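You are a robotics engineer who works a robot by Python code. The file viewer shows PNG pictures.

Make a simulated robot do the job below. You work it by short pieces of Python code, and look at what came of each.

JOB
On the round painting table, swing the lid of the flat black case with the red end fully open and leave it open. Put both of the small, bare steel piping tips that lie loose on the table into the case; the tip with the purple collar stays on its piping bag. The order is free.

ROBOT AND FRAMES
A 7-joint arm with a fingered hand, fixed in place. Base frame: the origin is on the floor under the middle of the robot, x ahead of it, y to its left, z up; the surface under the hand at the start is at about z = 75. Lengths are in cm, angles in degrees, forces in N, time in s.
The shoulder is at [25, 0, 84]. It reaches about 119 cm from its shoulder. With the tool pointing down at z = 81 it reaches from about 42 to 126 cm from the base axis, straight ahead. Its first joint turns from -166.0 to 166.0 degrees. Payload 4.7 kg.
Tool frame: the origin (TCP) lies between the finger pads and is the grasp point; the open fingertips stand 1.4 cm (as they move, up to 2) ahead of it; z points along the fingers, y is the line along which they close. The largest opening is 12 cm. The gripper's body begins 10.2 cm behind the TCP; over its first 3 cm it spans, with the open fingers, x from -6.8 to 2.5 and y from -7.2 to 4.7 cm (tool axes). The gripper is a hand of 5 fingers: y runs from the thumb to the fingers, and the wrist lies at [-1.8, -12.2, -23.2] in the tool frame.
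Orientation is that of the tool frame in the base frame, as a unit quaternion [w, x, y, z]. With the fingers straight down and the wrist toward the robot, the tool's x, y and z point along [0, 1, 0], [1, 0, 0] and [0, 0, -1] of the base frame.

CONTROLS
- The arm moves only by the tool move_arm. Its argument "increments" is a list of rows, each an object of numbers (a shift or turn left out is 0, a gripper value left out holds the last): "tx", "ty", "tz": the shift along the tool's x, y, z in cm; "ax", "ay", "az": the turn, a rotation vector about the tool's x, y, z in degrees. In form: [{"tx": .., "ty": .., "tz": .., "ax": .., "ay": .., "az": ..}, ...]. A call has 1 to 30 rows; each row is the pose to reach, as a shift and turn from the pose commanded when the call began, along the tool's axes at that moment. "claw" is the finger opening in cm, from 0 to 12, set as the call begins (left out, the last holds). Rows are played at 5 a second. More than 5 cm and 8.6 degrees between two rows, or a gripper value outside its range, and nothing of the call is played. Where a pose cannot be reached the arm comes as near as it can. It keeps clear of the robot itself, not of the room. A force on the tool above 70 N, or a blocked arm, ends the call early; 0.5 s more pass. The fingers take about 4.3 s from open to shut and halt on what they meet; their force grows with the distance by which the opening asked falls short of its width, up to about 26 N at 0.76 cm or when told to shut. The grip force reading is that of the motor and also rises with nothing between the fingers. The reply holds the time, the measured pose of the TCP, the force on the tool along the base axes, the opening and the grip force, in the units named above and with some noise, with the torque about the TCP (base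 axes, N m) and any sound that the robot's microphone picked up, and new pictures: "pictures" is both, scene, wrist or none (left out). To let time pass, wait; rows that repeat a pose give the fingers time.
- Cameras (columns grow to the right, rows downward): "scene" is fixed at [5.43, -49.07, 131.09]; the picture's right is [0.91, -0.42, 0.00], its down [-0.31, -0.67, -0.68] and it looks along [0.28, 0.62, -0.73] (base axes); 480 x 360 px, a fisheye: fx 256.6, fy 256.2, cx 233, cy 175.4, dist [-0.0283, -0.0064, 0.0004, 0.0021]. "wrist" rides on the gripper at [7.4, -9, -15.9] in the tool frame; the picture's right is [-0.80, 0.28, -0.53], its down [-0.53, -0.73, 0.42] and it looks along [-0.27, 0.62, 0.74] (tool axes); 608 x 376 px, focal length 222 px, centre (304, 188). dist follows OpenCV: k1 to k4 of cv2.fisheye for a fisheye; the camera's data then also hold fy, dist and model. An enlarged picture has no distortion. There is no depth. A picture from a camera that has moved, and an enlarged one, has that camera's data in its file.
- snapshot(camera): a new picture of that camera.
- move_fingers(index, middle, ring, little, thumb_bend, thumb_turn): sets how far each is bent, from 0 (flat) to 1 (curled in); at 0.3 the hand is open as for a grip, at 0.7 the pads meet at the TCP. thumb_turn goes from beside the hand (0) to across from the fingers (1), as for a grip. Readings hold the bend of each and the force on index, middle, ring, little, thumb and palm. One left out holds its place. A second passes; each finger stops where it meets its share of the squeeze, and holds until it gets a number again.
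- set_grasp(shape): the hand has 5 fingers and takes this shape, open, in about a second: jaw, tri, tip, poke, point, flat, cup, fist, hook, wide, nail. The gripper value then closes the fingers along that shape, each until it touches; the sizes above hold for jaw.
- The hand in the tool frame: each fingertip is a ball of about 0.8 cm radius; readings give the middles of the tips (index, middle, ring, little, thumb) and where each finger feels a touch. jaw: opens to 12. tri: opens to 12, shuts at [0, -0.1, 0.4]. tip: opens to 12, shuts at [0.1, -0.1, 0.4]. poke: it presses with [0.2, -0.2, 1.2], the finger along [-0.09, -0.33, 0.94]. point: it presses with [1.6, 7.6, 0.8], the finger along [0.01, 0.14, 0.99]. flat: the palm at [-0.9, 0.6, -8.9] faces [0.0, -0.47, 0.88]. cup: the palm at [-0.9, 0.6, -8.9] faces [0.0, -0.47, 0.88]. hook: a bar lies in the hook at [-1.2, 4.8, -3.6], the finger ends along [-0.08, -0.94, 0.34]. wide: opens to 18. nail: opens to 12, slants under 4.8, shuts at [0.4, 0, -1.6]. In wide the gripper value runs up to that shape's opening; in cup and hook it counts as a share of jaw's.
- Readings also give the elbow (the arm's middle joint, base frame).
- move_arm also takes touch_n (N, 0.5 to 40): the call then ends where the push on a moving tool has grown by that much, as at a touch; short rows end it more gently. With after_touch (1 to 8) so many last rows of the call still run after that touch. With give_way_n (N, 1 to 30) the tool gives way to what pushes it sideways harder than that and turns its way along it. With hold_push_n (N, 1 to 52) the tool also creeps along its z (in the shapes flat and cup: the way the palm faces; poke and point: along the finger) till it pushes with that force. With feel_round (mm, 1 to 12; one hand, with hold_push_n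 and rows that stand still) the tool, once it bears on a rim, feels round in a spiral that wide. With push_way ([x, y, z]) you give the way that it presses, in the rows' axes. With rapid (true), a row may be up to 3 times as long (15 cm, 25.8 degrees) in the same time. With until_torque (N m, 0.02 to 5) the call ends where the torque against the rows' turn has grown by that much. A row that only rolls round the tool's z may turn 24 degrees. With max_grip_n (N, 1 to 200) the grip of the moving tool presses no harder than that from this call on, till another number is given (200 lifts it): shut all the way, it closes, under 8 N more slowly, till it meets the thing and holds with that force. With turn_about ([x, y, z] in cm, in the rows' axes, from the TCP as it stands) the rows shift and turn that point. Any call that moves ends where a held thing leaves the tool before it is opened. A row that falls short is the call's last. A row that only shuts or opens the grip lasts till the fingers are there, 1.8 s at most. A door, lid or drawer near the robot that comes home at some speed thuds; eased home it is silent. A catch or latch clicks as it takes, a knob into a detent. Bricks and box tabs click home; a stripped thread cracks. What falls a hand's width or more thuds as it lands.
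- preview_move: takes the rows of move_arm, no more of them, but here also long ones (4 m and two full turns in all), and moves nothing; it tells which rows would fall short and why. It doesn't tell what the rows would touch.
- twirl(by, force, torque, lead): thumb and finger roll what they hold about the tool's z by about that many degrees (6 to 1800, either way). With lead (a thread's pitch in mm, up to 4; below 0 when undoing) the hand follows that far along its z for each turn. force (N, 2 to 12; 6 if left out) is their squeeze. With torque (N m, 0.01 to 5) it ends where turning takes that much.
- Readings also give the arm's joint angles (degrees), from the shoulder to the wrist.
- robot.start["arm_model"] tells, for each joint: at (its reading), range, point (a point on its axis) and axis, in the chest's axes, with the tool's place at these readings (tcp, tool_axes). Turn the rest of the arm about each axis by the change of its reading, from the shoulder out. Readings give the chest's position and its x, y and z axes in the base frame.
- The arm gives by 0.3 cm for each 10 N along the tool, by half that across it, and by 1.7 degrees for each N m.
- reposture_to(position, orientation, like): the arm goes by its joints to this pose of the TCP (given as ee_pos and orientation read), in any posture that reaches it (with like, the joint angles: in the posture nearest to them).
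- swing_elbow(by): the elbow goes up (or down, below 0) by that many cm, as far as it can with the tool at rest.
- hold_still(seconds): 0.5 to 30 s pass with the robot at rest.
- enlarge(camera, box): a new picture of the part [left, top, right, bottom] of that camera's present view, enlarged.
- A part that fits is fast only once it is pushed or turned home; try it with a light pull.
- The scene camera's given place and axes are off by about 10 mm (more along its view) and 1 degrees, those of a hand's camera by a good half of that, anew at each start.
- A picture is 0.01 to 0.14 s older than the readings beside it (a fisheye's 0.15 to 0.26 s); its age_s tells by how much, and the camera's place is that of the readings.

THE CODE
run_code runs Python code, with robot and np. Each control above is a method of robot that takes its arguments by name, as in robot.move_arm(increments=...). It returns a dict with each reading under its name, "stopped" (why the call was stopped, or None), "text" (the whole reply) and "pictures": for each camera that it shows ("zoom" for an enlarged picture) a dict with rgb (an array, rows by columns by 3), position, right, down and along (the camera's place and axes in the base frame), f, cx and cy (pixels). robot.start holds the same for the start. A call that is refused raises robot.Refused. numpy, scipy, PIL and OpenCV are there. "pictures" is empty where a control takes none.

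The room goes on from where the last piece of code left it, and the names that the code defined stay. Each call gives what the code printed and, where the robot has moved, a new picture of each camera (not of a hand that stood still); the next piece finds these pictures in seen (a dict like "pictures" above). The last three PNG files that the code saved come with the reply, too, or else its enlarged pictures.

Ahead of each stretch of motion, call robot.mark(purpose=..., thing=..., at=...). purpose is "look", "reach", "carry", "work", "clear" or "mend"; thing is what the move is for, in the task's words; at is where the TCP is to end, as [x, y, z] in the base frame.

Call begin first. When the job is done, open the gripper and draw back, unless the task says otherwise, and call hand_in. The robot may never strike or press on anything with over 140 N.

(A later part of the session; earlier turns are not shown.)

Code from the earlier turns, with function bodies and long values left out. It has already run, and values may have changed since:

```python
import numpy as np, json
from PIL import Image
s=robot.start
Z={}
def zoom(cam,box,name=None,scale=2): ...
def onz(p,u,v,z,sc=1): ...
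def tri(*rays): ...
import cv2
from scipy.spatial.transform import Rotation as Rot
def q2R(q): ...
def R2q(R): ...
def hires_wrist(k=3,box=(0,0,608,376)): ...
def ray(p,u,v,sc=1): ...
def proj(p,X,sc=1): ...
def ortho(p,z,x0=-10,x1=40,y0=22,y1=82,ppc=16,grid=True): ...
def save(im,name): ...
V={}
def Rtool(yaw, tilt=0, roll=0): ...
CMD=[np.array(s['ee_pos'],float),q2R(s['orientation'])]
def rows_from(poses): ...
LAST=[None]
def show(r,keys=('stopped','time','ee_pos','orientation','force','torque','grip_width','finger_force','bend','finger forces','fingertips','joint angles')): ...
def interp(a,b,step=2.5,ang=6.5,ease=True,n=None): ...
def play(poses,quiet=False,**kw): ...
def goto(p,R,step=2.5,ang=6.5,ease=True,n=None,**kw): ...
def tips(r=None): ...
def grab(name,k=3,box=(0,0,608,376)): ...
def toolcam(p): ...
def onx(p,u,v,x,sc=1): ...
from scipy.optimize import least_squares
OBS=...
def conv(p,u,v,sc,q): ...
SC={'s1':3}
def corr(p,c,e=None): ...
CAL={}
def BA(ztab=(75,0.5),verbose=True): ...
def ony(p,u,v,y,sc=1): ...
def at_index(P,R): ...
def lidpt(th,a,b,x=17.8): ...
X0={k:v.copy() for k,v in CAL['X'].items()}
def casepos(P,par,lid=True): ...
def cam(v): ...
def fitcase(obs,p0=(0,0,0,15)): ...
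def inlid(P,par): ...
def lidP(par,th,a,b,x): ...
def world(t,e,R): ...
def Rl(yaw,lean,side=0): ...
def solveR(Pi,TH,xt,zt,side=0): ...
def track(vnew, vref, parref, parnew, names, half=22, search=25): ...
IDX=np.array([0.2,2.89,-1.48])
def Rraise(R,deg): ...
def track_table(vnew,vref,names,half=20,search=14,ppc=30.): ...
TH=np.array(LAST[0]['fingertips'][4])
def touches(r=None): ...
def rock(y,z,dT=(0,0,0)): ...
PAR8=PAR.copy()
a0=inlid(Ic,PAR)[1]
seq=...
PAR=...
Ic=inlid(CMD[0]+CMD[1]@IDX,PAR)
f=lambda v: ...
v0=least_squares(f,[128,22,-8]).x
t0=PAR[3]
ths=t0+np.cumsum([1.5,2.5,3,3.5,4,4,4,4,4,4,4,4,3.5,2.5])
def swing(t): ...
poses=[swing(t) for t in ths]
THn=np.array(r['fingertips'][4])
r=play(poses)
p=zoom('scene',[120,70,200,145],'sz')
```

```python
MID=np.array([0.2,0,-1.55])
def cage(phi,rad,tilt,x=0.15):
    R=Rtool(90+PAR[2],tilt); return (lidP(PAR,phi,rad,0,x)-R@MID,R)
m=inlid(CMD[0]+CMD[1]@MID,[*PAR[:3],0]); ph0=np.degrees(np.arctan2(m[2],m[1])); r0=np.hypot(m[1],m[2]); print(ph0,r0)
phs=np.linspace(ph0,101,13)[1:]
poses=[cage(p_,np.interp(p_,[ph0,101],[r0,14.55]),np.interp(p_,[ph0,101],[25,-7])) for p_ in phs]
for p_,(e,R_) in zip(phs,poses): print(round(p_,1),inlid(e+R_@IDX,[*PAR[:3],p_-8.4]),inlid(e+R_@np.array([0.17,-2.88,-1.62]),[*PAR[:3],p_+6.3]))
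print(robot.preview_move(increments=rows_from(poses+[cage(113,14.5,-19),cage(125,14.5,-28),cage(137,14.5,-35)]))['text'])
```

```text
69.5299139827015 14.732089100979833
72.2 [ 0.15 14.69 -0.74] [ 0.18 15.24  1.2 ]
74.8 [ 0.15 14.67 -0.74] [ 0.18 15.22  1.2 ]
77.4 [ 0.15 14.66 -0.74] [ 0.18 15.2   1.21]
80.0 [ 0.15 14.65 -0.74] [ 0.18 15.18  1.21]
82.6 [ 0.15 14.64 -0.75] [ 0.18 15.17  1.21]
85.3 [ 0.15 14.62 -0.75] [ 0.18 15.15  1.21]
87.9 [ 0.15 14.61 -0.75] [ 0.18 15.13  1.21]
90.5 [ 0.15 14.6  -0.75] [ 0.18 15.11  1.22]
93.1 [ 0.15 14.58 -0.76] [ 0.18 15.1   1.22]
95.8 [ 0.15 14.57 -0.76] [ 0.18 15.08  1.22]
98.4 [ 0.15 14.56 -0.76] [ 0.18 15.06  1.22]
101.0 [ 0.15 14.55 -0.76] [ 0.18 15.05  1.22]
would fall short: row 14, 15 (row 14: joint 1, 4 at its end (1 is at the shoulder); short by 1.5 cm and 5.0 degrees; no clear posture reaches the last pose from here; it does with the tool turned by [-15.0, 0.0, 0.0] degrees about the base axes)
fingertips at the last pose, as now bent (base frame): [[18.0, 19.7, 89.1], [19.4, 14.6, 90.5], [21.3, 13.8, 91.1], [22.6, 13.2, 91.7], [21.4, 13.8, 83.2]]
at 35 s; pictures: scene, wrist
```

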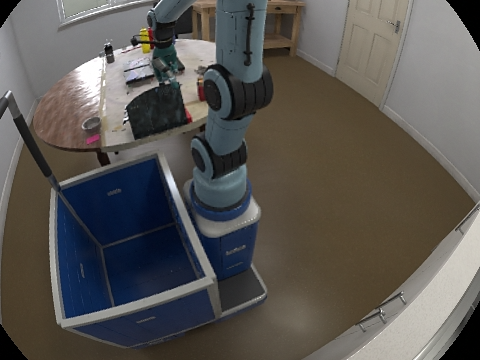

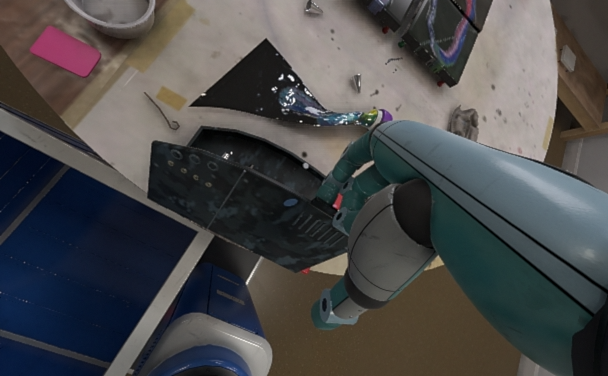

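```python
phs=np.linspace(ph0,100,14)[1:]
poses=[cage(p_,np.interp(p_,[ph0,92],[r0,13.85]),np.interp(p_,[ph0,100],[25,-4]),np.interp(p_,[ph0,82],[0.15,1.05])) for p_ in phs]
r=play(poses,claw=3.0)
print(inlid(tips(),[*PAR[:3],104]),touches())
def lidcheck(name,guess,box=[120,85,205,165]):
    p=zoom('scene',box,'sz'); V[name]=p; SC[name]=2
    im=np.array(Image.open('sz.png')); im=np.clip(255*(im/255.)**0.7,0,255).astype(np.uint8)
    for t in range(int(guess)//5*5-15,int(guess)//5*5+21,5):
        for n in('LFL','LFR'):
            u=proj(cam(name),casepos(X0[n],[*PAR[:3],t]),2); cv2.circle(im,(int(u[0]),int(u[1])),2,(255,0,0),-1); cv2.putText(im,str(t),(int(u[0])+(6 if n=='LFR' else -34),int(u[1])+4),0,0.4,(255,255,0),1)
    save(im,'sz')
lidcheck('s11',100)
grab('w11'); save(V['w11']['rgb'],'w11h')
```

```text
time: 38.4
ee_pos: [18.82, 25.75, 89.58]
orientation: [-0.002, -0.006, 0.999, 0.037]
force: [-0.2, -0.3, -0.2]
torque: [0.04, -0.02, 0.02]
grip_width: 2.98
finger_force: 0.0
shape: nail
bend: [0.71, 0.93, 0.95, 0.96, 0.48, 1.0]
finger forces: [0.0, 0.0, 0.0, 0.0, 0.0, 0.1]
fingertips: [[0.24, 2.45, -1.51], [-1.14, -0.54, -5.59], [-2.99, -0.93, -6.56], [-4.3, -1.06, -7.34], [0.17, -2.43, -1.7]]
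joint angles: [-108.9, -58.5, 26.3, 138.0, -20.2, 36.2, 30.6]
elbow: [34.66, -28.58, 119.56]
joints allow a turn about the tool's z of: [0.0, 0.0]
chest position: [24.92, 0.09, 84.01]
chest axes: [[1.0, 0.0, -0.0001], [0.0, 1.0, 0.0], [0.0001, 0.0, 1.0]]
[[ 0.7  13.25 -3.36]
 [ 2.1  17.77 -1.1 ]
 [ 3.96 18.79 -0.89]
 [ 5.27 19.57 -0.89]
 [ 0.78 14.26  1.42]] []
sz {'position': array([  5.43, -49.07, 131.09]), 'right': array([ 0.91, -0.42,  0.  ]), 'down': array([-0.31, -0.67, -0.68]), 'along': array([ 0.28,  0.62, -0.73]), 'f': 1229.5, 'cx': 614.8, 'cy': 511.1, 'age_s': 0.238} (480, 480, 3)
at 38 s; pictures: scene, wrist, sz.png, w11h.png
```

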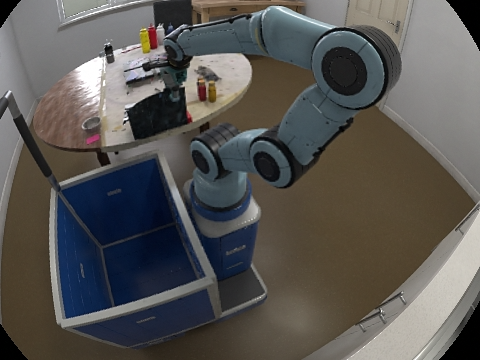

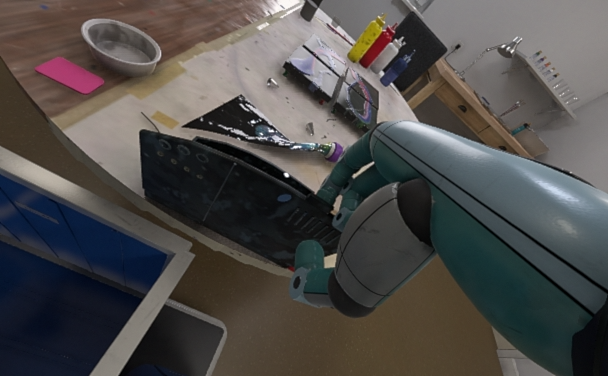

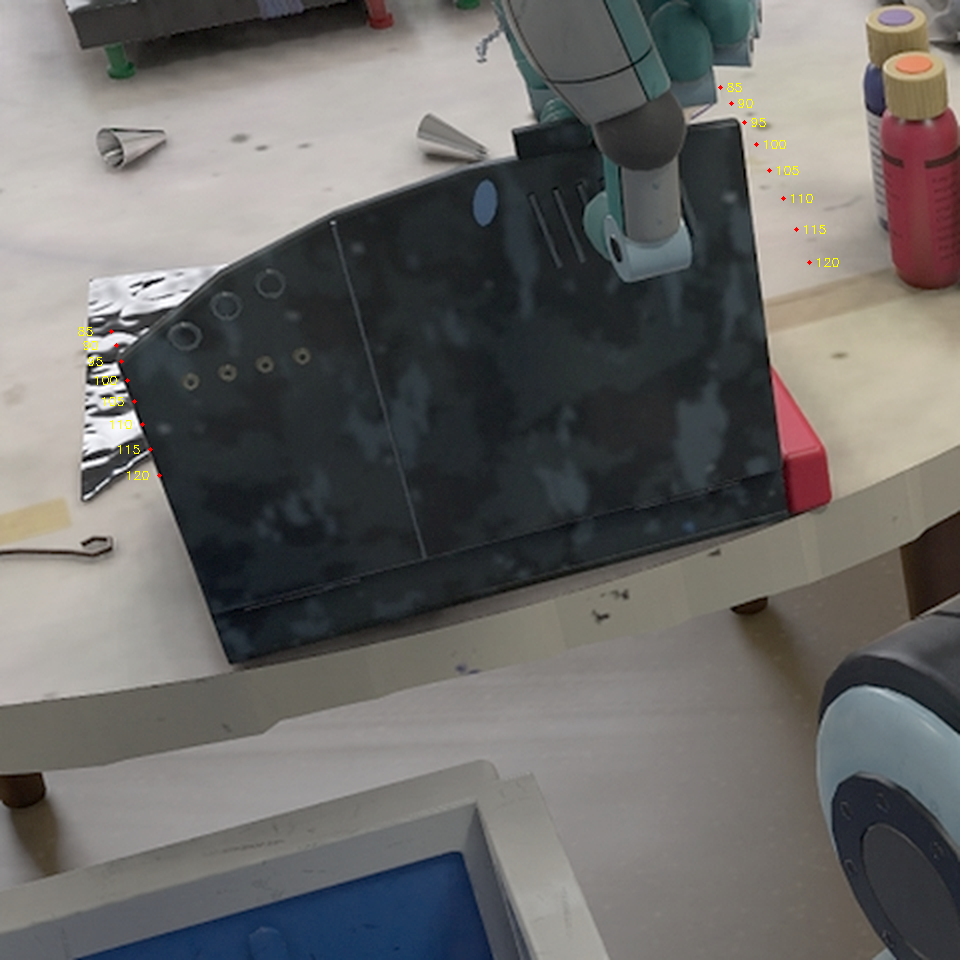

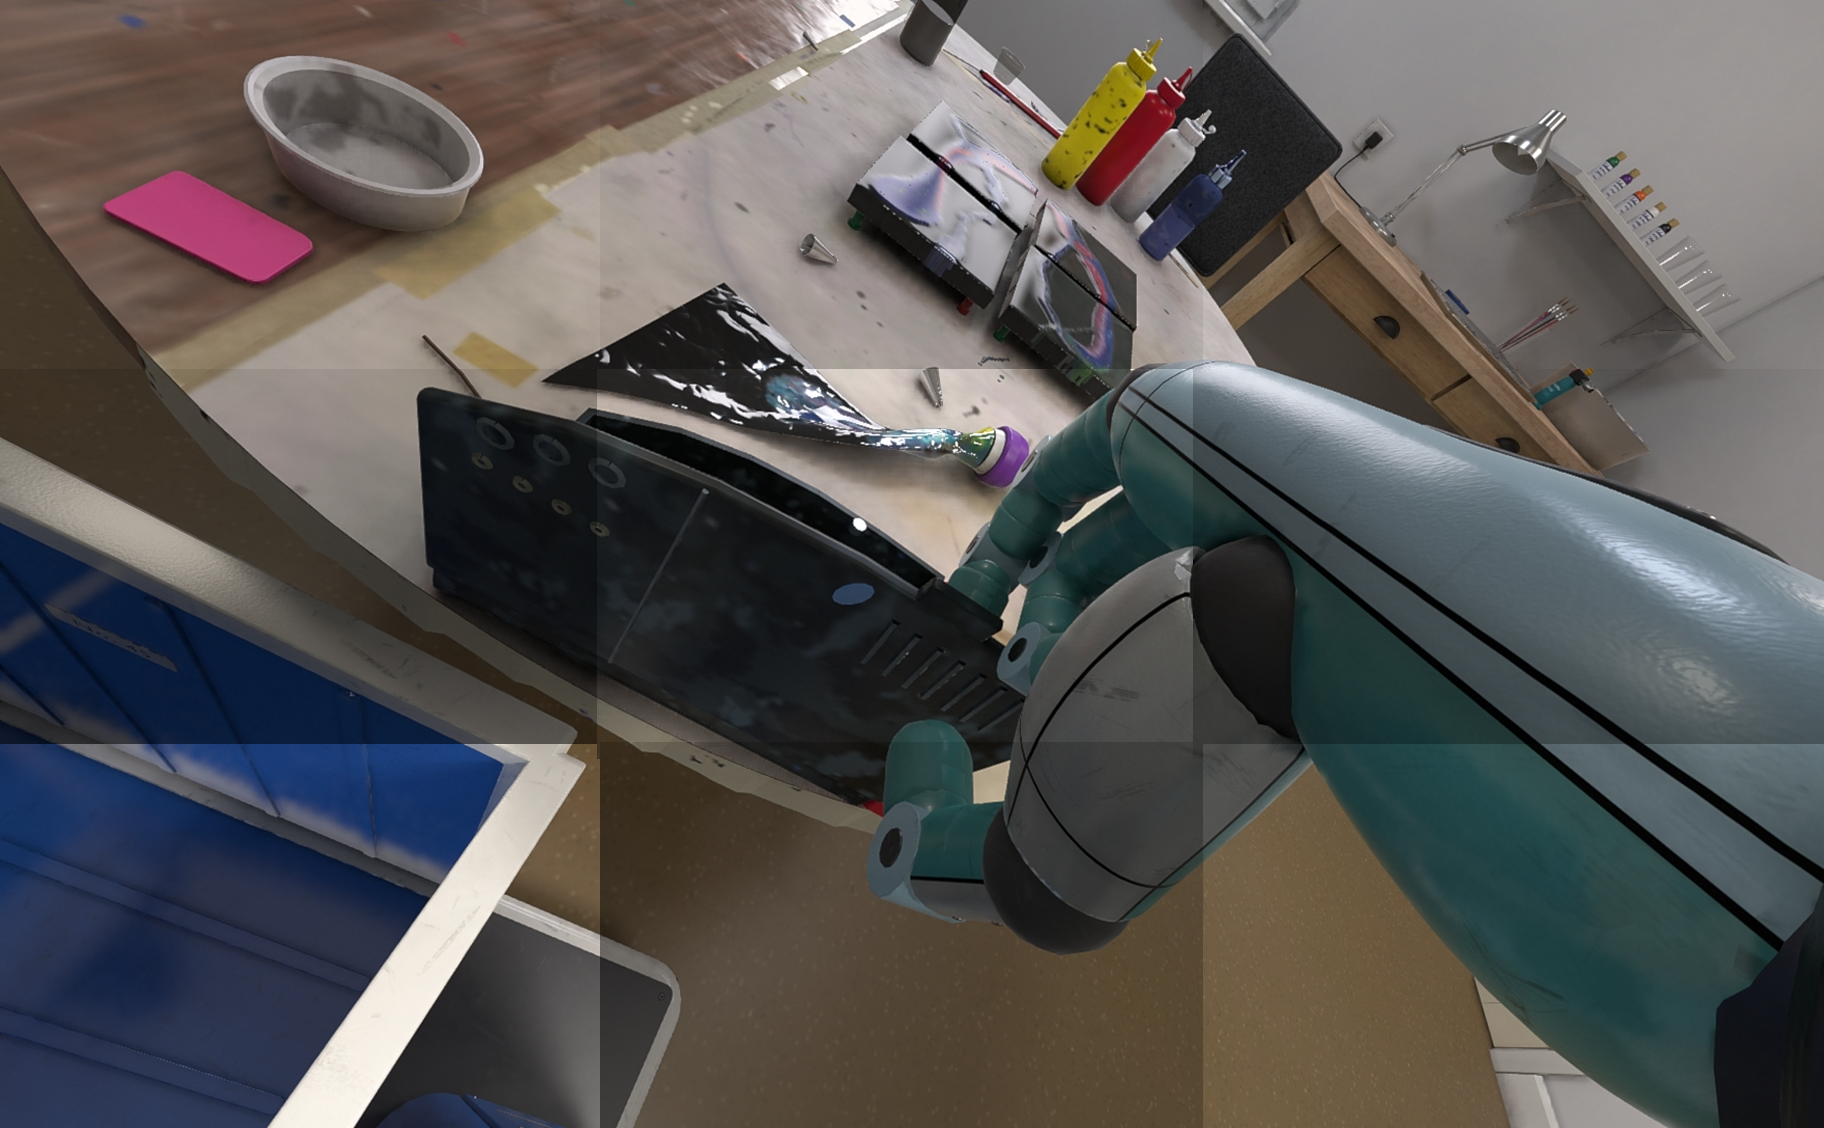

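```python
sp=s['pictures']['scene']
def fray(u,v):
    K=np.array([[sp['f'],0,sp['cx']],[0,sp['fy'],sp['cy']],[0,0,1]]); n=cv2.fisheye.undistortPoints(np.array([[[u,v]]],float),K,np.array(sp['dist']))[0,0]
    return sp['right']*n[0]+sp['down']*n[1]+sp['along']
for uv in[(352,358),(420,290),(475,228)]:
    d=fray(*uv); print([sp['position']+d*(z-131.09)/d[2] for z in(90,110)])
poses=[cage(p_,13.85,-4,1.05) for p_ in (101.5,103.5,105.5,107.5,109.5,111)]
r=play(poses,touch_n=2.5)
print(inlid(tips(),[*PAR[:3],105]),touches())
lidcheck('s12',105)
```

```text
[array([ 21.93, -58.39,  90.  ]), array([ 13.9 , -53.85, 110.  ])]
[array([ 41.56, -57.25,  90.  ]), array([ 23.97, -53.27, 110.  ])]
[array([ 72.17, -59.16,  90.  ]), array([ 39.69, -54.25, 110.  ])]
time: 40.2
ee_pos: [19.04, 23.14, 88.83]
orientation: [-0.001, -0.005, 0.999, 0.035]
force: [0.2, 0.7, -0.4]
torque: [0.0, -0.01, 0.02]
grip_width: 2.98
finger_force: 0.1
shape: nail
bend: [0.71, 0.93, 0.95, 0.96, 0.48, 1.0]
finger forces: [0.1, 0.0, 0.0, 0.1, 0.0, 0.1]
fingertips: [[0.24, 2.45, -1.51], [-1.14, -0.54, -5.59], [-2.99, -0.93, -6.56], [-4.3, -1.06, -7.34], [0.17, -2.43, -1.7]]
joint angles: [-113.4, -65.2, 29.3, 138.5, -22.6, 40.9, 35.1]
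elbow: [38.03, -30.53, 116.64]
joints allow a turn about the tool's z of: [0.0, 0.0]
chest position: [24.92, 0.09, 84.01]
chest axes: [[1.0, 0.0, -0.0001], [0.0, 1.0, 0.0], [0.0001, 0.0, 1.0]]
[[ 0.9  13.13 -0.87]
 [ 2.29 17.7   1.28]
 [ 4.14 18.73  1.48]
 [ 5.45 19.51  1.46]
 [ 0.97 14.25  3.88]] []
sz {'position': array([  5.43, -49.07, 131.09]), 'right': array([ 0.91, -0.42,  0.  ]), 'down': array([-0.31, -0.67, -0.68]), 'along': array([ 0.28,  0.62, -0.73]), 'f': 1229.5, 'cx': 614.8, 'cy': 511.1, 'age_s': 0.235} (480, 480, 3)
at 40 s; pictures: scene, wrist, sz.png
```

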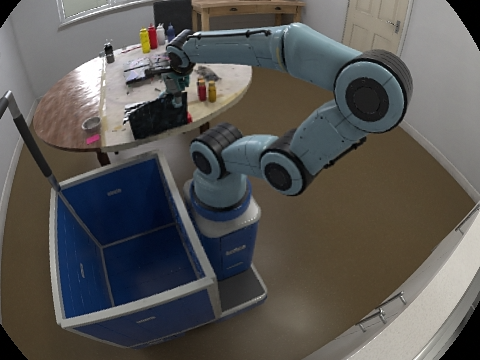

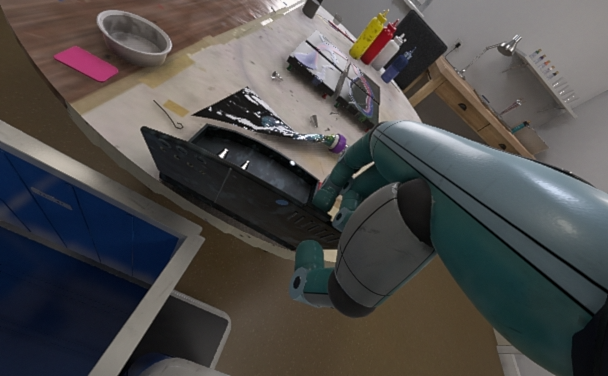

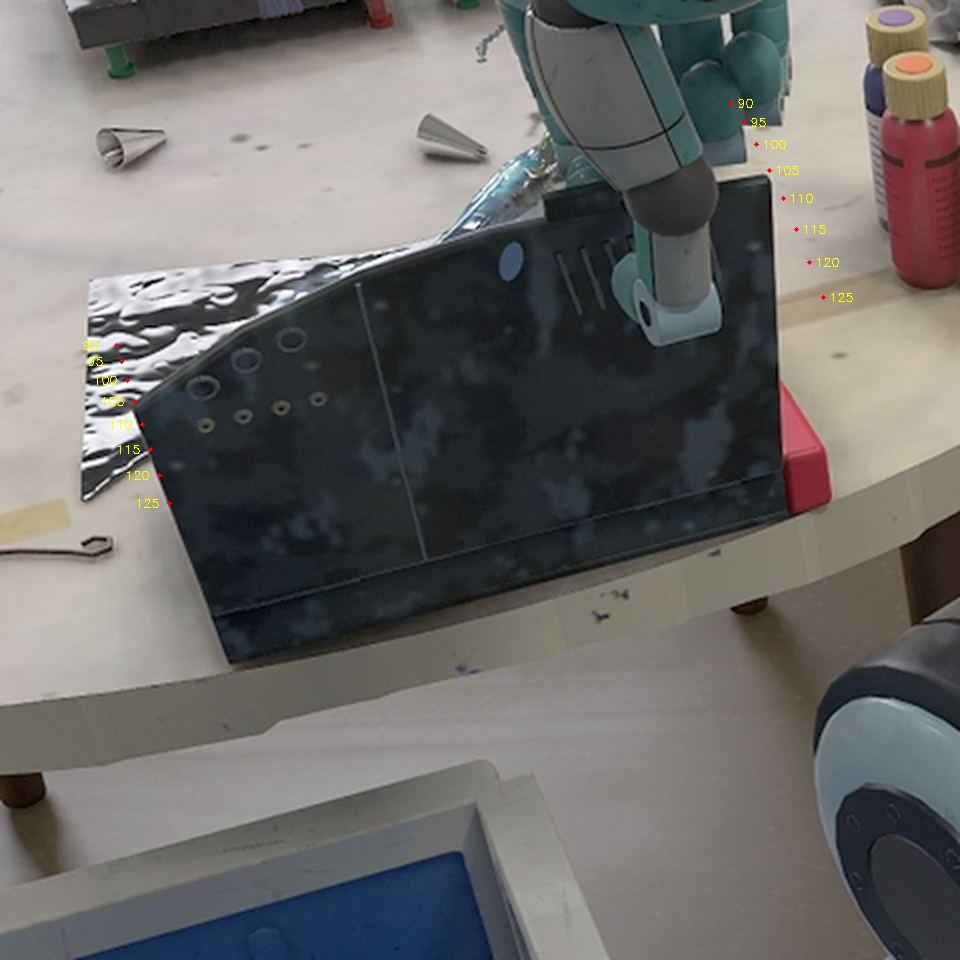

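```python
poses=[cage(p_,13.9,-4,0.9) for p_ in (112.5,114,115.5,117,118.3)]
r=play(poses,touch_n=2.5)
print(inlid(tips(),[*PAR[:3],113]),touches())
lidcheck('s13',115); p=zoom('wrist',[130,100,400,320],'wz')
```

```text
time: 41.7
ee_pos: [18.88, 21.61, 88.3]
orientation: [-0.001, -0.005, 0.999, 0.035]
force: [-0.2, 0.1, 0.1]
torque: [0.0, 0.0, -0.04]
grip_width: 3.0
finger_force: 0.1
shape: nail
bend: [0.71, 0.93, 0.95, 0.96, 0.48, 1.0]
finger forces: [0.7, 0.0, 0.0, 0.0, 0.1, 0.0]
fingertips: [[0.24, 2.45, -1.51], [-1.14, -0.54, -5.59], [-2.99, -0.93, -6.56], [-4.3, -1.06, -7.34], [0.17, -2.43, -1.7]]
touch: [[-0.08, 1.77, -0.91], -, -, -, -]
joint angles: [-118.2, -67.7, 28.9, 140.1, -25.8, 43.9, 40.7]
elbow: [41.24, -30.34, 114.85]
joints allow a turn about the tool's z of: [0.0, 0.0]
chest position: [24.92, 0.09, 84.01]
chest axes: [[1.0, 0.0, -0.0001], [0.0, 1.0, 0.0], [0.0001, 0.0, 1.0]]
[[ 0.72 12.99 -1.08]
 [ 2.11 17.82  0.42]
 [ 3.96 18.86  0.48]
 [ 5.28 19.64  0.34]
 [ 0.8  14.76  3.47]] [[18.94, 23.31, 89.33], None, None, None, None]
sz {'position': array([  5.43, -49.07, 131.09]), 'right': array([ 0.91, -0.42,  0.  ]), 'down': array([-0.31, -0.67, -0.68]), 'along': array([ 0.28,  0.62, -0.73]), 'f': 1229.5, 'cx': 614.8, 'cy': 511.1, 'age_s': 0.232} (480, 480, 3)
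wz {'position': array([ 11.63,  11.23, 103.52]), 'right': array([0.8 , 0.25, 0.54]), 'down': array([ 0.54, -0.69, -0.48]), 'along': array([ 0.26,  0.68, -0.69]), 'f': 379.9, 'cx': 370.7, 'cy': 150.4, 'age_s': 0.136} (376, 608, 3)
at 42 s; pictures: scene, wrist, sz.png, wz.png
```

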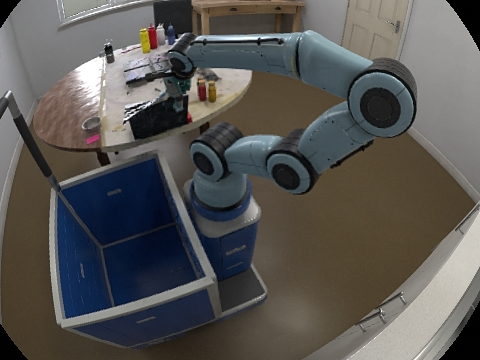

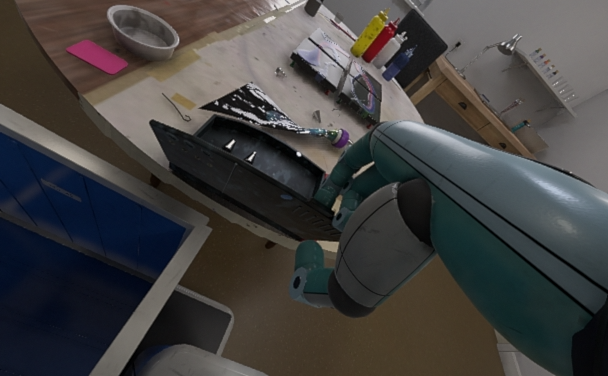

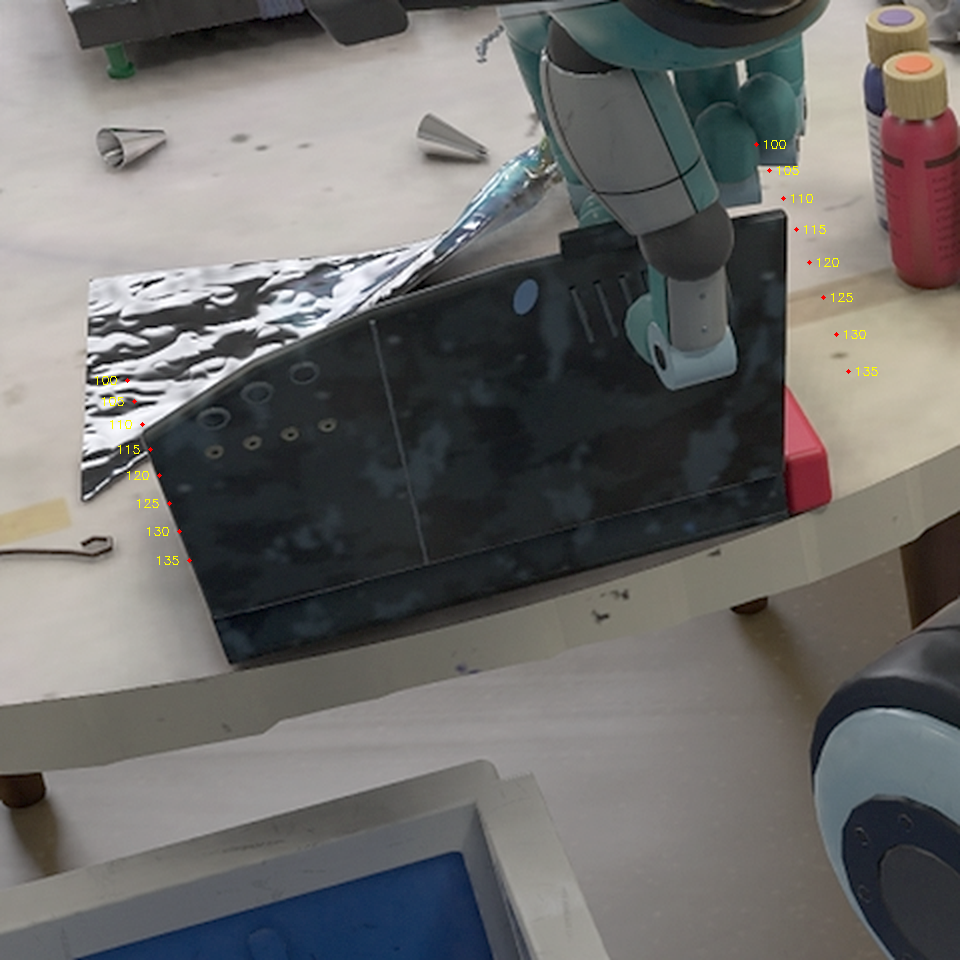

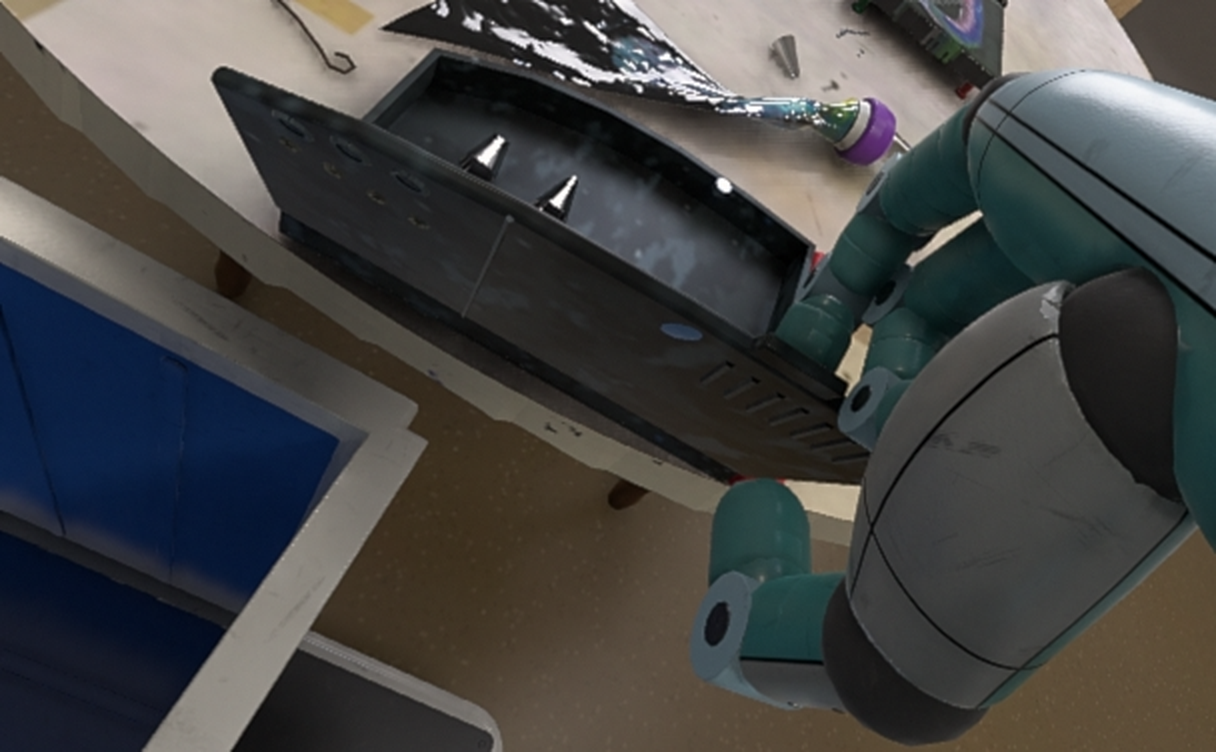

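```python
mag=tri(ray(cam('w10'),918,497),ray(cam('w11'),859,524)); print('magnet',mag)
mg=onz(cam('w11'),859,524,77.6); print(mg)
zc=corr(Z['wz'],CAL['w']); print('magnet now (same x,y)',ony(zc,724,185,mg[1]-0.07,2))
a=np.hstack([V[n]['rgb'][180:270,370:430] for n in('s11','s12','s13')]); save(cv2.resize(a,None,fx=8,fy=8,interpolation=cv2.INTER_CUBIC),'red')
rowsA=[ortho(cam(v),75.4,3,9,65,71,55) for v in('w0','w1','w8','w9')]
rowsB=[ortho(cam(v),75.4,16,22,59,65,55) for v in('w0','w1','w2','w5')]
save(np.vstack([np.hstack(rowsA),np.hstack(rowsB)]),'tipsO')
z3=corr(Z['w3'],CAL['w']); z2=corr(Z['s2'],CAL['s'])
print('A nose',tri(ray(z3,264,461,2),ray(cam('w1'),697,266),ray(cam('w8'),1265,237),ray(cam('w9'),1301,213),ray(z2,250,480,2)))
print('A base',tri(ray(z3,249,616,2),ray(cam('w1'),644,274),ray(cam('w8'),1218,201),ray(cam('w9'),1253,177),ray(z2,177,496,2)))
print('B nose',tri(ray(z3,1032,151,2),ray(cam('w1'),911,452),ray(cam('w2'),1002,234),ray(cam('w5'),1161,162),ray(z2,674,503,2)))
print('B base',tri(ray(z3,908,170,2),ray(cam('w1'),883,410),ray(cam('w2'),962,161),ray(cam('w5'),1140,65),ray(z2,592,466,2)))
```

```text
magnet (array([17.73, 41.83, 77.93]), [0.03819850827934289, 0.03819850827934369])
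[17.77 42.15 77.6 ]
magnet now (same x,y) [17.66 42.08 78.11]
A nose (array([ 7.12, 68.79, 75.04]), [0.062369039148776256, 0.13369248229304675, 0.15410983831531266, 0.09005023188591307, 0.09856127453649442])
A base (array([ 4.64, 67.09, 75.67]), [0.038675520304843274, 0.03646371980471421, 0.03839232309233999, 0.08676053862161925, 0.024042629086073457])
B nose (array([20.12, 60.52, 75.22]), [0.017560131235509667, 0.0866920001550177, 0.025990599122425663, 0.08274789451887589, 0.013813963738165331])
B base (array([17.89, 62.44, 75.99]), [0.13862196063174428, 0.05770984963537208, 0.1179362867689105, 0.05357373138495739, 0.13650336004051783])
at 42 s; pictures: red.png, tipsO.png
```

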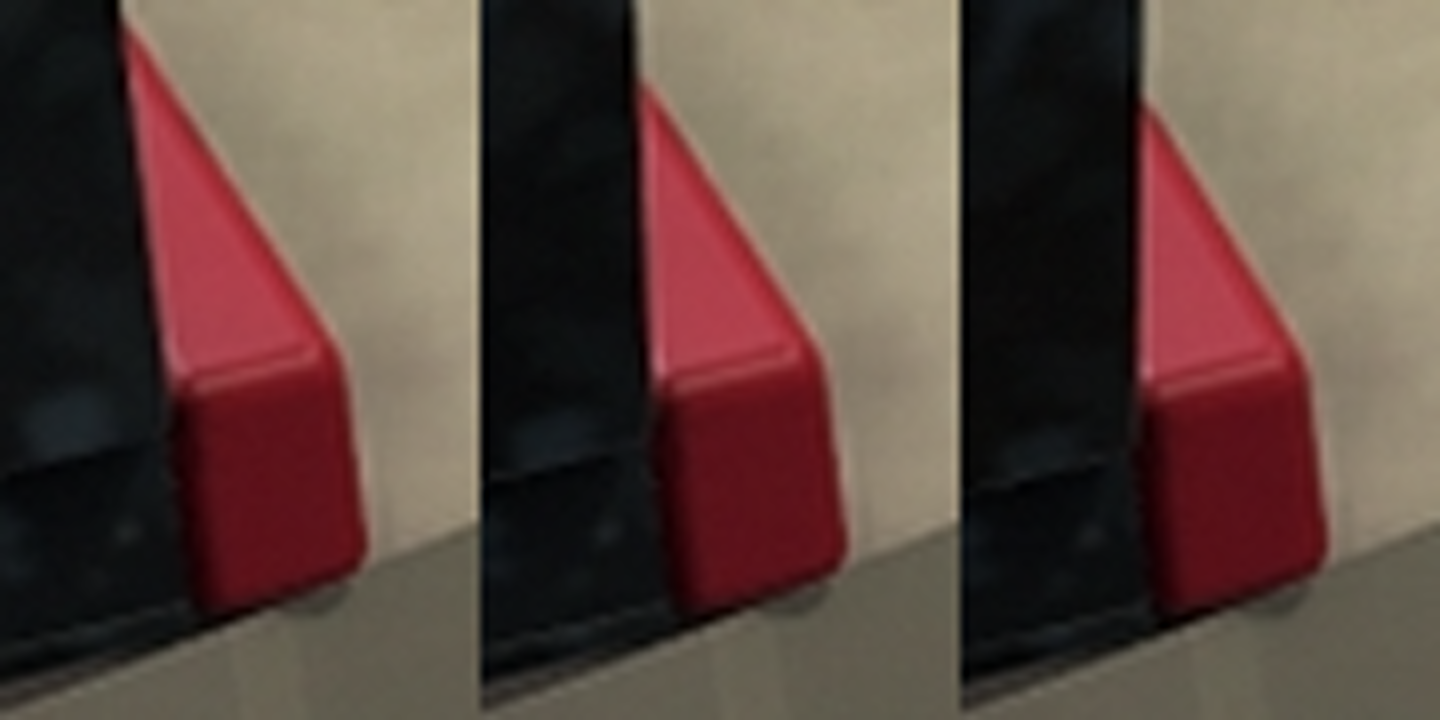

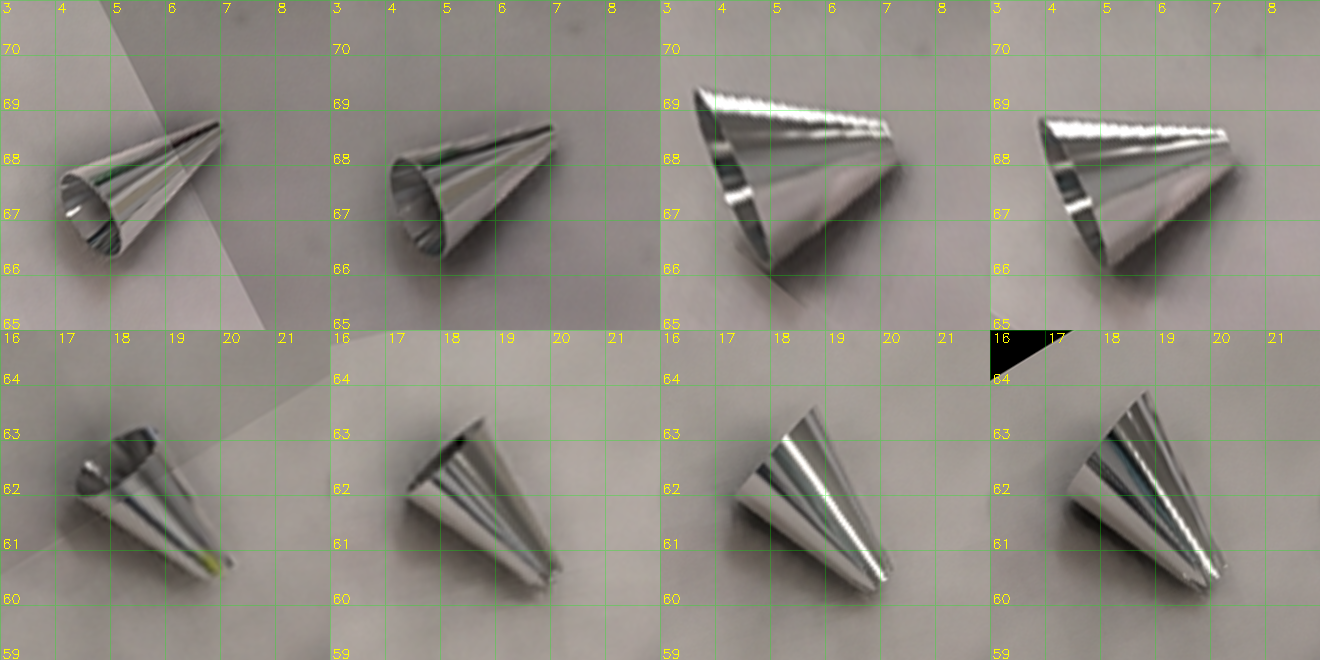

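```python
from scipy.interpolate import PchipInterpolator
def flow(wps,R1,n,rot=(0.0,1.0),e0=0.25,e1=0.25,s0=0.15,s1=0.15):
    W=np.vstack([CMD[0],np.array(wps,float)]); d=np.r_[0,np.cumsum(np.linalg.norm(np.diff(W,axis=0),axis=1))]
    f=PchipInterpolator(d,W); t=(np.arange(n)+.5)/n
    sp_=np.minimum(1,np.minimum(s0+(1-s0)*t/e0,s1+(1-s1)*(1-t)/e1)); ss=np.cumsum(sp_)/sp_.sum()
    rv=Rot.from_matrix(CMD[1].T@R1).as_rotvec(); out=[]
    for i,s_ in enumerate(ss):
        u=np.clip(((i+1)/n-rot[0])/(rot[1]-rot[0]),0,1); u=0.5*u+0.5*(3*u*u-2*u**3)
        out.append((f(s_*d[-1]),CMD[1]@Rot.from_rotvec(rv*u).as_matrix()))
    pr=[tuple(CMD)]+out
    print('max step',max(np.linalg.norm(a[0]-b[0]) for a,b in zip(pr,pr[1:])),'max turn',max(np.degrees(Rot.from_matrix(a[1].T@b[1]).magnitude()) for a,b in zip(pr,pr[1:])))
    return out
GM=np.array([0.3,0,-1.6])
Bb,Bn=np.array([17.92,62.47]),np.array([20.1,60.5]); Bc=Bb+(Bn-Bb)*0.36
yawB=np.degrees(np.arctan2(*(Bn-Bb)[::-1]))+90; RB=Rtool(yawB); pB=np.r_[Bc,0]-RB@GM; print(Bc,yawB,pB)
robot.mark(purpose='clear',thing='lid of the black case',at=[18.9,22.8,92.5])
R_=CMD[1].copy(); c=CMD[0].copy()
r=play([(c+d,R_) for d in np.array([[0,0.2,0.05],[0,0.45,0.2],[0,0.7,0.6],[0,0.85,1.5],[0,0.95,2.8],[0,1.2,4.2]])],quiet=True); print(r['stopped'],r['finger forces'],r.get('heard'))
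robot.mark(purpose='reach',thing='loose steel piping tip (near the bag)',at=[float(pB[0]),float(pB[1]),74.2])
poses=flow([[18.9,25,93.8],[18.9,31,94.2],[18.9,46,90],[pB[0],58.5,82.5],[pB[0],pB[1],78.5]],RB,19,rot=(0.2,0.92),e0=0.2,e1=0.3,s0=0.3)
r=play(poses)
grab('w14'); save(V['w14']['rgb'],'w14h')
lidcheck('s14',110,[120,70,205,150])
```

```text
[18.7  61.76] 47.896833643740166 [18.93 61.56 -1.6 ]
None [0.0, 0.0, 0.0, 0.1, 0.0, 0.0] None
max step 2.9463647923329317 max turn 3.907516572642382
time: 47.8
ee_pos: [18.75, 61.53, 78.49]
orientation: [-0.001, 0.359, 0.933, -0.001]
force: [0.1, 0.1, 0.7]
torque: [0.01, 0.06, -0.02]
grip_width: 3.0
finger_force: 0.2
shape: nail
bend: [0.71, 0.93, 0.95, 0.96, 0.48, 1.0]
finger forces: [0.1, 0.0, 0.0, 0.1, 0.1, 0.0]
fingertips: [[0.26, 2.31, -1.53], [-1.14, -0.54, -5.59], [-2.99, -0.93, -6.56], [-4.3, -1.06, -7.34], [0.17, -2.43, -1.7]]
joint angles: [-104.3, -9.1, 50.2, 84.6, -47.6, 42.6, 89.1]
elbow: [21.49, 14.79, 123.64]
joints allow a turn about the tool's z of: [120.0, -30.0]
chest position: [24.92, 0.1, 84.01]
chest axes: [[1.0, 0.0, -0.0001], [0.0, 1.0, -0.0001], [0.0001, 0.0001, 1.0]]
sz {'position': array([  5.43, -49.07, 131.09]), 'right': array([ 0.91, -0.42,  0.  ]), 'down': array([-0.31, -0.67, -0.68]), 'along': array([ 0.28,  0.62, -0.73]), 'f': 1199.2, 'cx': 611.5, 'cy': 585.6, 'age_s': 0.239} (480, 480, 3)
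at 48 s; pictures: scene, wrist, w14h.png, sz.png
```

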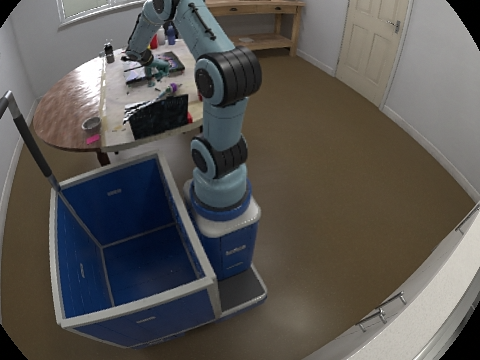

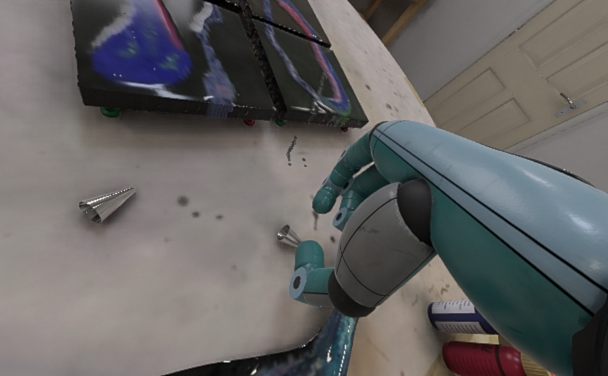

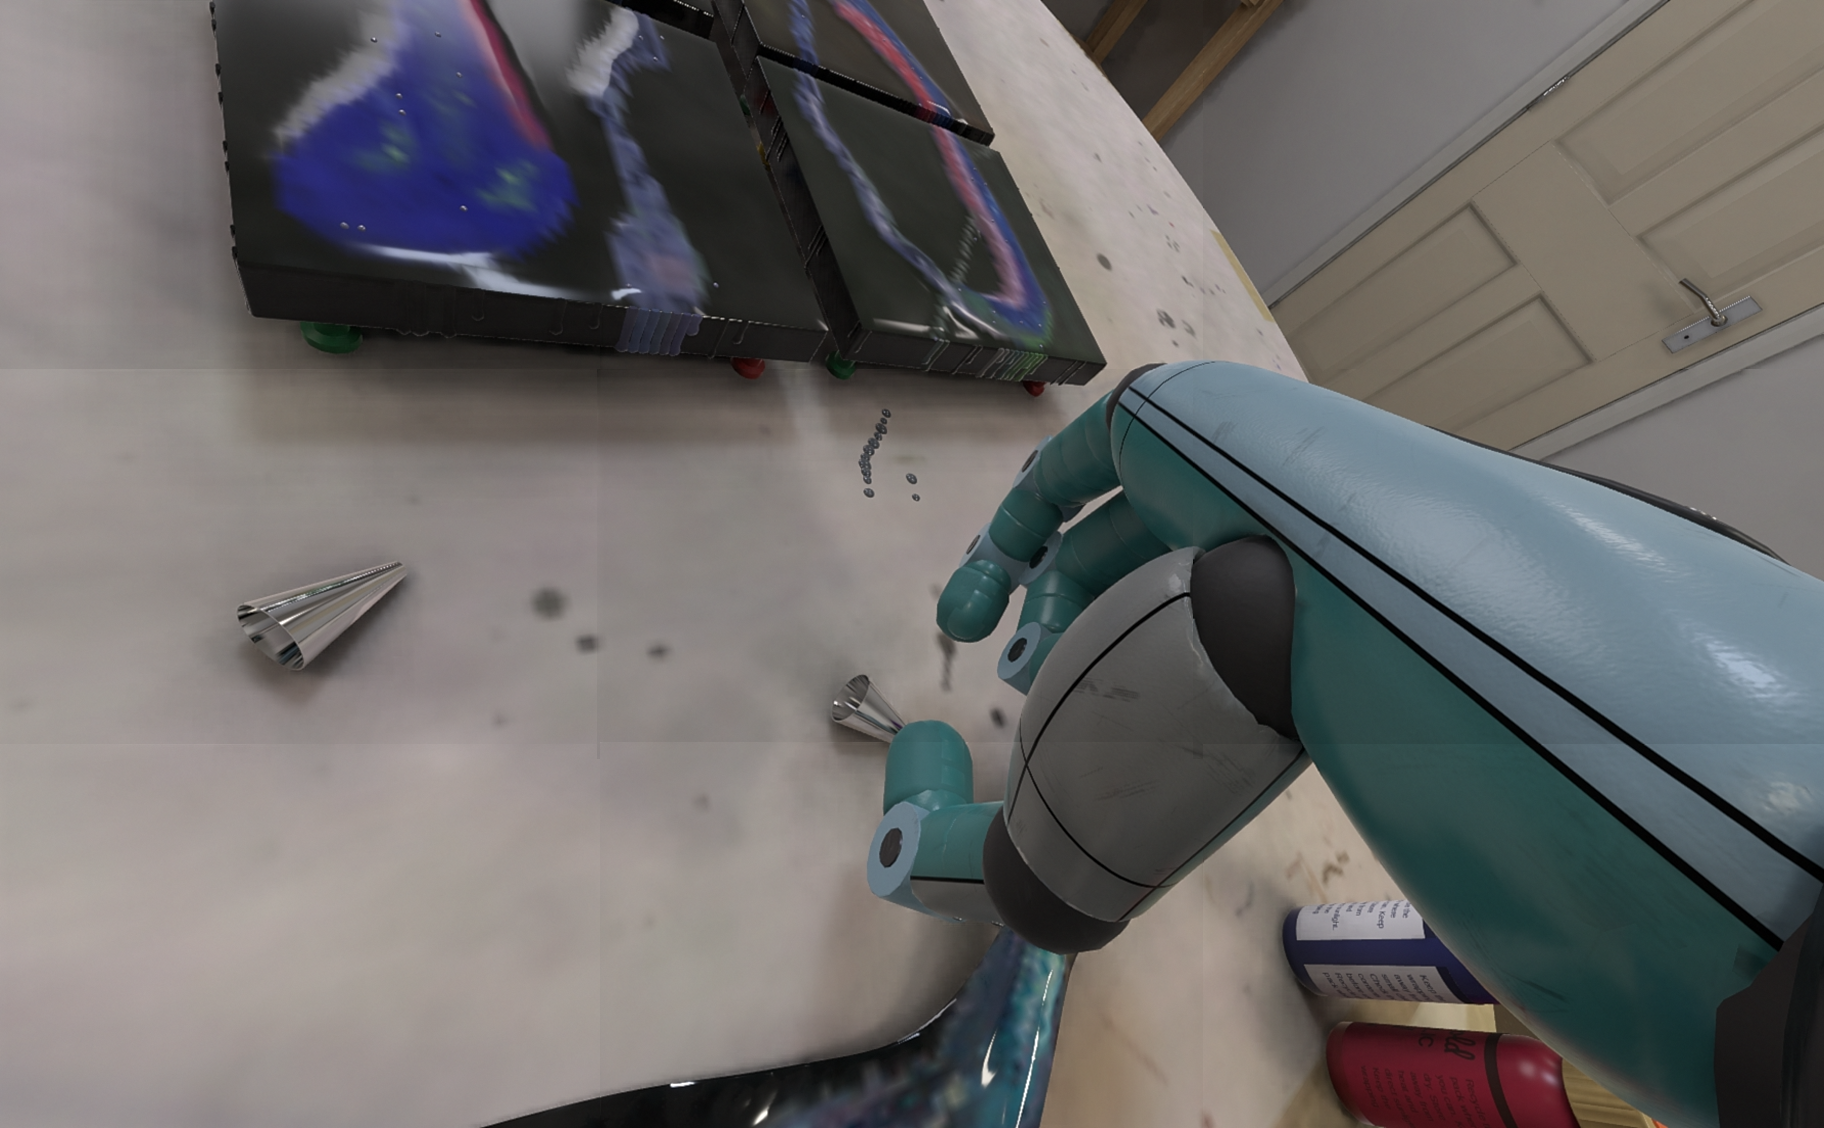

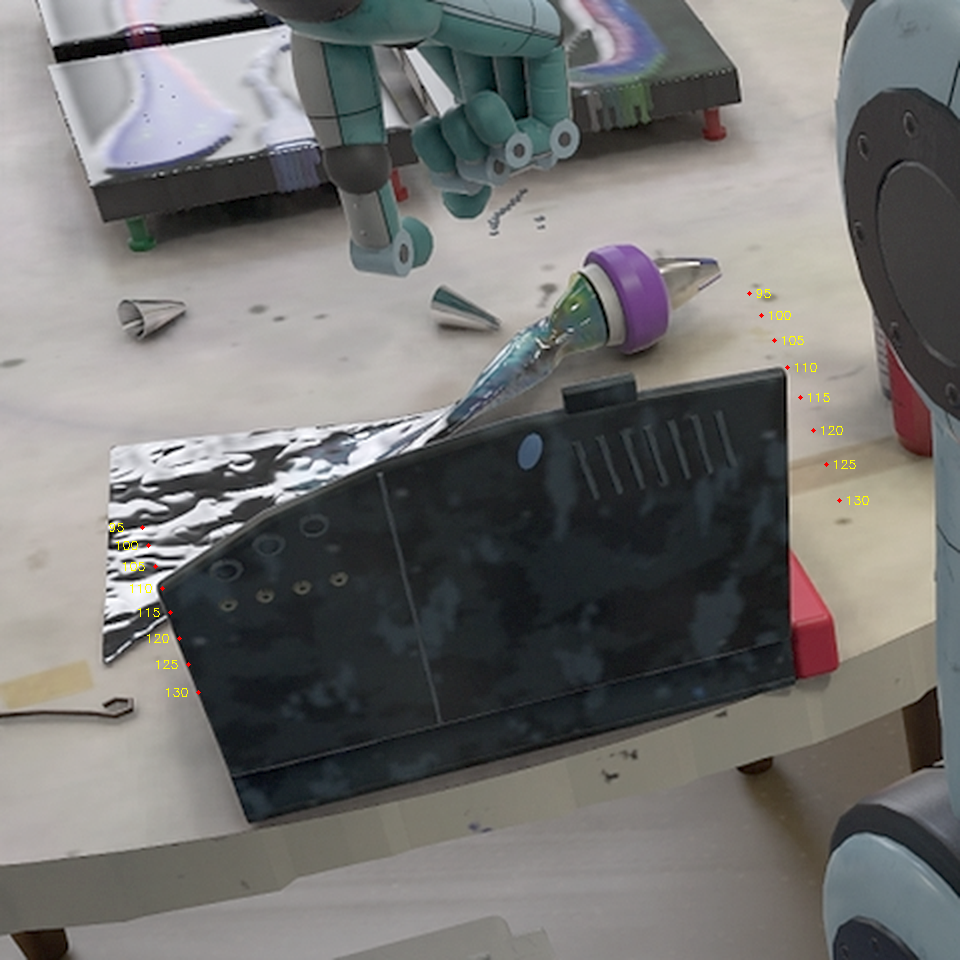

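```python
for n,uv in dict(tA=(548,603),tB=(587,643),tC=(657,652),tE=(997,717),td1=(911,479),td2=(915,497),td3=(868,492),td4=(886,412),tG=(1104,262)).items(): OBS[n]['w14']=uv
for n,uv in dict(tA=(1281,293),tB=(1271,311),tC=(1286,341),tD=(1143,139)).items(): OBS[n]['w8']=uv
for n,uv in dict(tA=(1314,274),tB=(1302,295),tC=(1316,329),tD=(1178,112)).items(): OBS[n]['w9']=uv
BA(verbose=False)
z3=corr(Z['w3'],CAL['w']); z2=corr(Z['s2'],CAL['s'])
An=tri(ray(z3,264,461,2),ray(cam('w1'),697,266),ray(cam('w8'),1265,237),ray(cam('w9'),1301,213),ray(cam('w14'),404,567))
Ab=tri(ray(z3,249,616,2),ray(cam('w1'),644,274),ray(cam('w8'),1218,201),ray(cam('w9'),1253,177),ray(cam('w14'),270,637))
Bn3=tri(ray(z3,1032,151,2),ray(cam('w1'),911,452),ray(cam('w2'),1002,234),ray(cam('w4'),1136,244),ray(z2,674,503,2))
Bb3=tri(ray(z3,908,170,2),ray(cam('w1'),883,410),ray(cam('w2'),962,161),ray(cam('w14'),850,699))
print(An,Ab,Bn3,Bb3,sep='\n'); print(onz(cam('w14'),850,699,75.73),onz(cam('w14'),270,637,75.73))
print('canvas corner',tri(ray(cam('w14'),252,316),ray(cam('w0'),122,692),ray(cam('w1'),669,124)),tri(ray(cam('w14'),237,262),ray(cam('w1'),668,96),ray(cam('w8'),1368,117)))
```

```text
rms 0.5347164043397874 max 4.024248063818163 w [-0.28  0.25 -0.35  0.22 -0.14  0.54] [0.04 0.05 0.07 0.08 0.07 0.14] s [ 0.27  0.35  0.04  0.2   0.62 -0.  ] zt,zl [74.86 78.02] [0.08 0.07]
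(array([ 7.05, 68.76, 75.1 ]), [0.07434689761015928, 0.1227512950750242, 0.07747539439301446, 0.03870938544647728, 0.013458264697233959])
(array([ 4.57, 67.09, 75.64]), [0.01857061445072604, 0.009773643553074618, 0.030507859159859704, 0.03300179375149358, 0.013280486508189299])
(array([20.06, 60.55, 75.21]), [0.03089532380068847, 0.07379716680951438, 0.03311084908077382, 0.02218761727506613, 0.011850227533338973])
(array([17.95, 62.58, 75.63]), [0.04159965706350389, 0.01779446850740958, 0.01687480271077182, 0.03169660046909413])
[17.91 62.54 75.73] [ 4.59 67.06 75.73]
canvas corner (array([ 4.79, 74.92, 76.84]), [0.015767784012476412, 0.04870469430911735, 0.06150381964127374]) (array([ 4.8 , 74.89, 78.69]), [0.09400141360505386, 0.08873617476269964, 0.09302576095502985])
at 48 s; pictures: none, as the robot has not moved
```

```python
def sync():
    r=LAST[0]; CMD[0],CMD[1]=np.array(r['ee_pos'],float),q2R(r['orientation'])
sync()
Bb,Bn=Bb3[0][:2],Bn3[0][:2]; Bc=Bb+(Bn-Bb)*0.36
yawB=np.degrees(np.arctan2(*(Bn-Bb)[::-1]))+90; RB=Rtool(yawB); pB=np.r_[Bc,0]-RB@np.array([0.28,-0.05,0]); print(Bc,yawB,pB)
r=play([(np.r_[pB[:2],z],RB) for z in (78.0,77.5,77,76.5,76,75.5,75.05,74.7,74.45,74.25,74.1,73.95,73.8)],touch_n=3)
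print(tips(),touches())
p=zoom('wrist',[265,170,375,280],'wz')
```

```text
[18.71 61.85] 46.14554854124949 [18.95 61.69  0.  ]
time: 50.8
ee_pos: [18.93, 61.55, 74.35]
orientation: [0.0, 0.373, 0.928, 0.0]
force: [-0.4, -0.1, 1.5]
torque: [0.02, -0.03, 0.02]
grip_width: 3.0
finger_force: 0.2
shape: nail
bend: [0.71, 0.93, 0.95, 0.96, 0.48, 1.0]
finger forces: [1.8, 0.0, 0.0, 0.0, 0.1, 0.0]
fingertips: [[0.26, 2.31, -1.53], [-1.14, -0.54, -5.59], [-2.99, -0.93, -6.56], [-4.3, -1.06, -7.34], [0.17, -2.43, -1.7]]
touch: [[0.68, 1.81, -0.72], -, -, -, -]
joint angles: [-104.4, -7.7, 53.9, 83.7, -51.6, 40.9, 95.8]
elbow: [20.82, 16.52, 122.14]
joints allow a turn about the tool's z of: [110.0, -40.0]
chest position: [24.91, 0.1, 84.01]
chest axes: [[1.0, 0.0, 0.0], [0.0, 1.0, -0.0001], [0.0, 0.0001, 1.0]]
stopped in row 13: the force on the tool changed by as much as was asked; the commanded pose now lies on the row's line, as far along as the tool got
[[20.34 63.4  75.88]
 [19.38 60.37 79.94]
 [20.44 58.81 80.91]
 [21.3  57.81 81.69]
 [17.13 59.91 76.05]] [[19.69, 63.33, 75.07], None, None, None, None]
wz {'position': array([ 7.38, 60.21, 90.23]), 'right': array([ 0.77, -0.36,  0.53]), 'down': array([-0.12, -0.9 , -0.43]), 'along': array([ 0.62,  0.27, -0.73]), 'f': 759.9, 'cx': 249.3, 'cy': 61.5, 'age_s': 0.133} (376, 608, 3)
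at 51 s; pictures: scene, wrist, wz.png
```

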